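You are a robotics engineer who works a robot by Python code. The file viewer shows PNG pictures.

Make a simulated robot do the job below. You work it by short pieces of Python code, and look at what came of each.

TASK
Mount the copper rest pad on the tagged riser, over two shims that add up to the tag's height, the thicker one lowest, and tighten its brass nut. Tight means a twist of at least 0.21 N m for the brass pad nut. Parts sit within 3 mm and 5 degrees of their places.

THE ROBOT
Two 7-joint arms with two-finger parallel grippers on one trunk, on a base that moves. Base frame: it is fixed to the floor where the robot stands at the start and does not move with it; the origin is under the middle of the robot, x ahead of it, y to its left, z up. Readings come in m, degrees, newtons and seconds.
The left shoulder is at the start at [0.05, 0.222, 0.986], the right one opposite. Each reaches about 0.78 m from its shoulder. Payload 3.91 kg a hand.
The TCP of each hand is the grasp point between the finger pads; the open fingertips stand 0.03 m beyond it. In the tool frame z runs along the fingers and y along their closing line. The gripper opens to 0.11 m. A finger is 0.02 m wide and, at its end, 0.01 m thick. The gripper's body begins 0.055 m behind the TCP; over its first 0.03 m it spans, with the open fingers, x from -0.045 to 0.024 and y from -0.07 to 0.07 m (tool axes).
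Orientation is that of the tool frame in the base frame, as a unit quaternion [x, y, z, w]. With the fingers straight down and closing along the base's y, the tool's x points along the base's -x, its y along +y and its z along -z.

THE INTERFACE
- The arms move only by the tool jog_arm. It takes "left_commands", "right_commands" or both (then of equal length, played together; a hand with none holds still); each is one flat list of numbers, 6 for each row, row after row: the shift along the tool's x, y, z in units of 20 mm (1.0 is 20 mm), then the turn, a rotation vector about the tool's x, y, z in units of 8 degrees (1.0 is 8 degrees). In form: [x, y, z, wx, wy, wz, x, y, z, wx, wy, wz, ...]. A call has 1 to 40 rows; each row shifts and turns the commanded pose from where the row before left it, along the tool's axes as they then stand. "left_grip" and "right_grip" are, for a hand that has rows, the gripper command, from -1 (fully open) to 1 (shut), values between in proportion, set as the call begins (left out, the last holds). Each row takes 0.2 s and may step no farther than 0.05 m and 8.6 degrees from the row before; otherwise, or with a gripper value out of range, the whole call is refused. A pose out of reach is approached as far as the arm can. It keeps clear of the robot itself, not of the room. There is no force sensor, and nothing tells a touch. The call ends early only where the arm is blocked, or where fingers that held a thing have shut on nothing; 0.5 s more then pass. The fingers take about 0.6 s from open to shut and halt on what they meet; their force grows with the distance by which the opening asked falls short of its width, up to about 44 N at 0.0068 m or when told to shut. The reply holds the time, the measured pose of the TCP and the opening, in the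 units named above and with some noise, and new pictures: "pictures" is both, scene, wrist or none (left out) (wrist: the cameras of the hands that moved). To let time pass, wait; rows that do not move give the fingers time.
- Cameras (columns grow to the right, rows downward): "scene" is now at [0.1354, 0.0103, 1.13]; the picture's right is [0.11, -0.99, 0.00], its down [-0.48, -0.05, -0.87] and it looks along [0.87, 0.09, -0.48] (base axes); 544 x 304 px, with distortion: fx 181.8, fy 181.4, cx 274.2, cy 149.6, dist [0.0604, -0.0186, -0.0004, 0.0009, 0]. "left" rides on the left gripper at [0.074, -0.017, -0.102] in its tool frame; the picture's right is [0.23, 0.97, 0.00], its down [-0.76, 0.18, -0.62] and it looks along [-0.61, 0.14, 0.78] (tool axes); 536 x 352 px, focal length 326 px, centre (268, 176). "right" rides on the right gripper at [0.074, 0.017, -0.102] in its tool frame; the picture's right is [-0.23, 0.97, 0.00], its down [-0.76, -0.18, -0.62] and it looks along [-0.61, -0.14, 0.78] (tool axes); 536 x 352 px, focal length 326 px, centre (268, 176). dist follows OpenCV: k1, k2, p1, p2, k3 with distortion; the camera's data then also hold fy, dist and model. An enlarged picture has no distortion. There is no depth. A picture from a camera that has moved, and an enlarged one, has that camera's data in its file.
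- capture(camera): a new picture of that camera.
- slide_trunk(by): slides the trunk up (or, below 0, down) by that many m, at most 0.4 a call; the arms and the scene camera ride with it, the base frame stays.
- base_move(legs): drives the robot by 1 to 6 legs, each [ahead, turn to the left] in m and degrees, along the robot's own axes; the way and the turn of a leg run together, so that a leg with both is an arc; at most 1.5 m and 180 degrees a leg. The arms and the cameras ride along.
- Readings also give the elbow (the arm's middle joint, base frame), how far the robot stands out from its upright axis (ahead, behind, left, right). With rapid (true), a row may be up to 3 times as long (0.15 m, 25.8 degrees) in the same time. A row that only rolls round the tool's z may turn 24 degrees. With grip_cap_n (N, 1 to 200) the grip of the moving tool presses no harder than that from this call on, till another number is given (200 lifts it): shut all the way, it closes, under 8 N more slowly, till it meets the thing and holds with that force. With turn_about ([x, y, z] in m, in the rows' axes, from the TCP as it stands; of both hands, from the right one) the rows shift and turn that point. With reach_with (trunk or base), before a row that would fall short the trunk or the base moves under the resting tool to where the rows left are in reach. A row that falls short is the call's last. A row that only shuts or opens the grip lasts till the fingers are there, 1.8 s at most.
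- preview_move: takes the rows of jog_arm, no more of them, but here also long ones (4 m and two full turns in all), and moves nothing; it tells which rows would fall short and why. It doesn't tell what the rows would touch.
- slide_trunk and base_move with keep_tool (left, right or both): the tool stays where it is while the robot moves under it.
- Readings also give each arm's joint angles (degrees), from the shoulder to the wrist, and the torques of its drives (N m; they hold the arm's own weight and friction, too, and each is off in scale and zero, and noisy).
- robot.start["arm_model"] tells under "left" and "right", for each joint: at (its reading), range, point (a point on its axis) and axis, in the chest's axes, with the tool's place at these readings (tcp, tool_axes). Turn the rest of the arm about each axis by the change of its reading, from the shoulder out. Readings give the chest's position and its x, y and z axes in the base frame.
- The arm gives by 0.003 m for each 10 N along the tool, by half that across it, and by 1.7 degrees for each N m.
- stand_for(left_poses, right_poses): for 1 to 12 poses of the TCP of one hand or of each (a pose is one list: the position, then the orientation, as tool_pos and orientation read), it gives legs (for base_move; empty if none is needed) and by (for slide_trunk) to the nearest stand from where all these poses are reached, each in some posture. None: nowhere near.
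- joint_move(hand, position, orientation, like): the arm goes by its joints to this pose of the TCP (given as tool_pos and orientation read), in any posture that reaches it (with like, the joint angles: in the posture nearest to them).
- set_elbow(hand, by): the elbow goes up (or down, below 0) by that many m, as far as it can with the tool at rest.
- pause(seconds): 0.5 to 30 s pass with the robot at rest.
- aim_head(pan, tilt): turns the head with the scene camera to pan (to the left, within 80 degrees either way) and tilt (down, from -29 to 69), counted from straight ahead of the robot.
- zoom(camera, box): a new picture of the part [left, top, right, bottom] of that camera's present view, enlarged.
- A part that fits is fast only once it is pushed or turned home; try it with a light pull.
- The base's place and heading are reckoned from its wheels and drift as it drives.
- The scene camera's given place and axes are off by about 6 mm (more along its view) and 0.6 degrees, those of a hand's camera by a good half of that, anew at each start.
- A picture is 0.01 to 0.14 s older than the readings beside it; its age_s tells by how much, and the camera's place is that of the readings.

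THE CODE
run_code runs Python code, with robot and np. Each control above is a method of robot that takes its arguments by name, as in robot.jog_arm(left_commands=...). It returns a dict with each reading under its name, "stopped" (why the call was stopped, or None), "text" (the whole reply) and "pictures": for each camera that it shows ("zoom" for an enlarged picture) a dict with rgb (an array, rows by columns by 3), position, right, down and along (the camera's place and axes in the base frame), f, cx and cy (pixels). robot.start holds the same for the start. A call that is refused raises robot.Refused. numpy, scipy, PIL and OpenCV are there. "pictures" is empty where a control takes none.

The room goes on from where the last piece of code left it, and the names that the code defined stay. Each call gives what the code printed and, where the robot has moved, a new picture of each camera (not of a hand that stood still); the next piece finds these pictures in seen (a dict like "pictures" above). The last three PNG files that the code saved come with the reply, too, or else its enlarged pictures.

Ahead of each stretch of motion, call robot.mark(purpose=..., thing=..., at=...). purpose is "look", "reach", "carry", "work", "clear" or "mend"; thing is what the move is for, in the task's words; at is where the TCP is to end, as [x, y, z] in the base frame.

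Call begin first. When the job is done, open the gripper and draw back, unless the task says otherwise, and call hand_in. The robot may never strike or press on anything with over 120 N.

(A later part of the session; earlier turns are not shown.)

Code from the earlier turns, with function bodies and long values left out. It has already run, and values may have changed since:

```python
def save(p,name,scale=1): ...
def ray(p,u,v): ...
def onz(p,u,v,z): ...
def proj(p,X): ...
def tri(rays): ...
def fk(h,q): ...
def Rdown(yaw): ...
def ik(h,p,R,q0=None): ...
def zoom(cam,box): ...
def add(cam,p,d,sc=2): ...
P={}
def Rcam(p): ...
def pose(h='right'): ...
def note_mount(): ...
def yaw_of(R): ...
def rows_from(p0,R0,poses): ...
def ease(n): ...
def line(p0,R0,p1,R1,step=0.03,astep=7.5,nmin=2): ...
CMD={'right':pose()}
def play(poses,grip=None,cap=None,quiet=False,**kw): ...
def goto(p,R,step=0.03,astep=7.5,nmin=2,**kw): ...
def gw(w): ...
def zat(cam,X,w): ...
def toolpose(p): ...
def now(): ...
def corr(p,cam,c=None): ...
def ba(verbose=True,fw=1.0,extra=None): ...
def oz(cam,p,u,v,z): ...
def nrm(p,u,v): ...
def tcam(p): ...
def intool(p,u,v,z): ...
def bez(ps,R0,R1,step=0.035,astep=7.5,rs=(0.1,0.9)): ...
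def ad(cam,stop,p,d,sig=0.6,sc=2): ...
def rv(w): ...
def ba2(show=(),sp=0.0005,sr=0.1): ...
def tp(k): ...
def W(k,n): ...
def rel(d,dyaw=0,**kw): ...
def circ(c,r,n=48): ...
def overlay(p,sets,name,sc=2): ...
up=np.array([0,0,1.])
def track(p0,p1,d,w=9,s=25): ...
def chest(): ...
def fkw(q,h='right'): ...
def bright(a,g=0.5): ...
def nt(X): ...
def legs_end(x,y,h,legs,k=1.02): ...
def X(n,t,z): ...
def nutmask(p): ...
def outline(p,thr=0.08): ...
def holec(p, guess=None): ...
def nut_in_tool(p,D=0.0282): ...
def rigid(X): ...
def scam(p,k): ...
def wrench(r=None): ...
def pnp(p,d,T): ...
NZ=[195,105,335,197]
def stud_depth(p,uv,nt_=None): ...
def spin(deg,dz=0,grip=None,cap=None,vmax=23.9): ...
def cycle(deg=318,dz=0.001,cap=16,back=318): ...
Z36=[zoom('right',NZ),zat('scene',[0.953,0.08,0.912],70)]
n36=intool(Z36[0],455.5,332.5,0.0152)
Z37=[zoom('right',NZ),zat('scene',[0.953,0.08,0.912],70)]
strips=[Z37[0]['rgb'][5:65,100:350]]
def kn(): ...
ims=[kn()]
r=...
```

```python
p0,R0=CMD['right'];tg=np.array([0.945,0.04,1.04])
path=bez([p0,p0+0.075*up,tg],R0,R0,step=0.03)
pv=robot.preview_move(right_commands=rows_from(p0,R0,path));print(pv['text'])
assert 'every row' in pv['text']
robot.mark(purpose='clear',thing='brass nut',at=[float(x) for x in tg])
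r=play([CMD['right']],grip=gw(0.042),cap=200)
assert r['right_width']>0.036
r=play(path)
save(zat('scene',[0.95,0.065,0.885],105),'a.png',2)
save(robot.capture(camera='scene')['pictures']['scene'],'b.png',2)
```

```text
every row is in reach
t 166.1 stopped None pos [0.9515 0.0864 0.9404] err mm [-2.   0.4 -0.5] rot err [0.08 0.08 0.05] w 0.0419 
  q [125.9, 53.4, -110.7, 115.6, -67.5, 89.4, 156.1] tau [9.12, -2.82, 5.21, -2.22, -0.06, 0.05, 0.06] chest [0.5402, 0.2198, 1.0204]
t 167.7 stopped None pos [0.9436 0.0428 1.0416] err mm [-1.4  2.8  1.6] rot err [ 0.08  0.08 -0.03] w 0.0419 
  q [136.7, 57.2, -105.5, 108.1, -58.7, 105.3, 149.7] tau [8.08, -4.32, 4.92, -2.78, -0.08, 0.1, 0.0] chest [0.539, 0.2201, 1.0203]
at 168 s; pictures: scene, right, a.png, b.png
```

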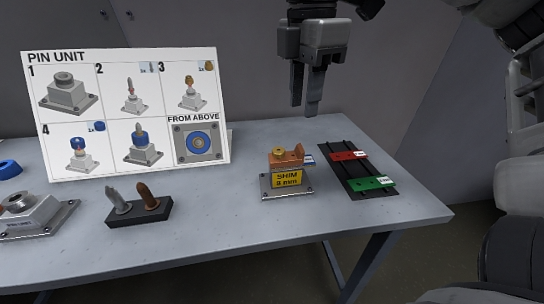

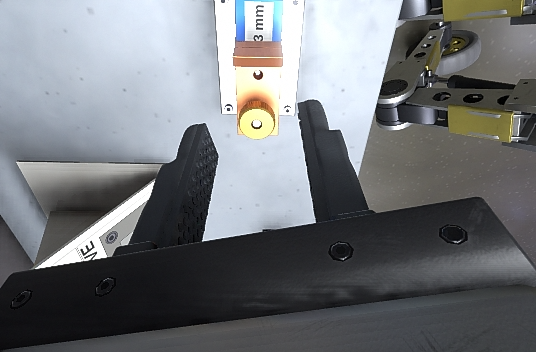

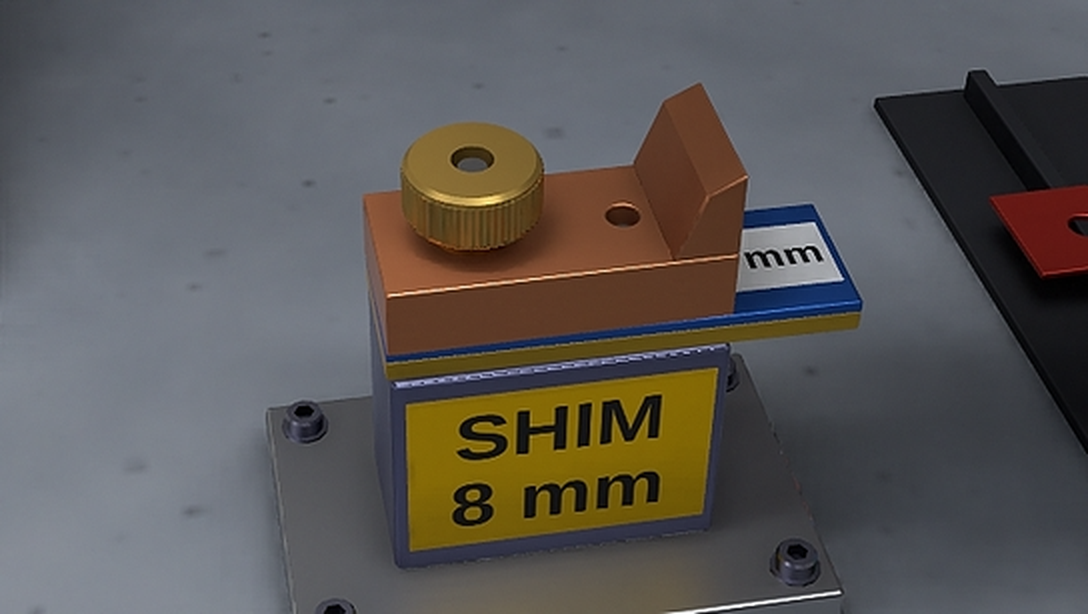

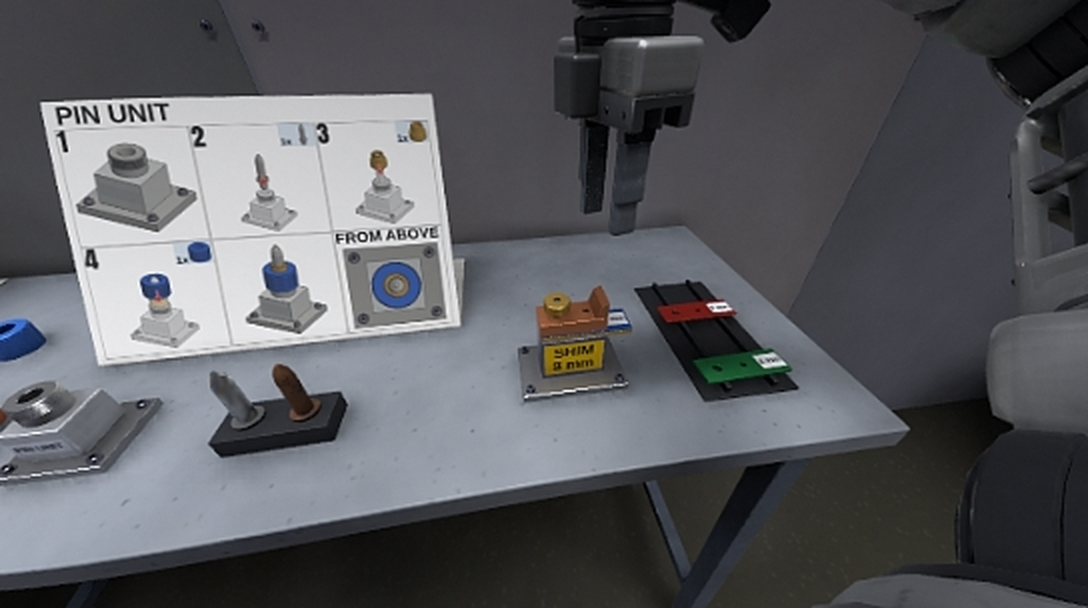

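```python
zs=zat('scene',[0.95,0.065,0.885],105);sc=scam(zs,28);S=P['2stud']
def zon(sc,u,v,back=0):
    o,d=ray(sc,u/2,v/2);return (o+d*(np.linalg.norm((S-o)[:2])-back)/np.linalg.norm(d[:2]))
print('nut top',zon(sc,472,159),'collar bottom',zon(scam(Z37[1],28),535,369,0.008)[2],'pad top',P['2pS'][2],'stud',S)
a=onz(sc,386/2,296/2,P['2pS'][2]);b=onz(sc,676/2,262/2,P['2pS'][2]);d=a-b;e=P['2stud']-P['2dowel']
print('pad corner shift mm',((a-P['2pLF'])*1e3).round(1),'pad yaw - riser yaw',np.degrees(np.arctan2(d[1],d[0])-np.arctan2(e[1],e[0])).round(1))
```

```text
nut top [0.9531 0.0855 0.9255] collar bottom 0.9070193402276865 pad top 0.9075483674603375 stud [0.9531 0.0857 0.9235]
pad corner shift mm [-0.2 -0.   0.1] pad yaw - riser yaw 0.5
at 168 s; pictures: 355_zoom.png
```

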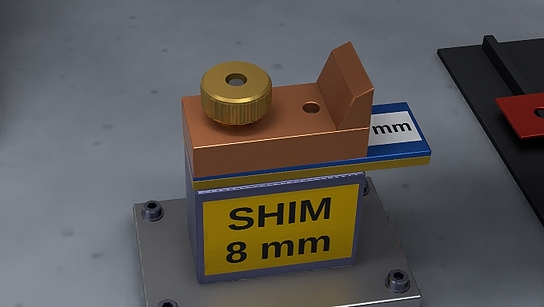

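Request:
hand_in()

```text
Handed in.
```

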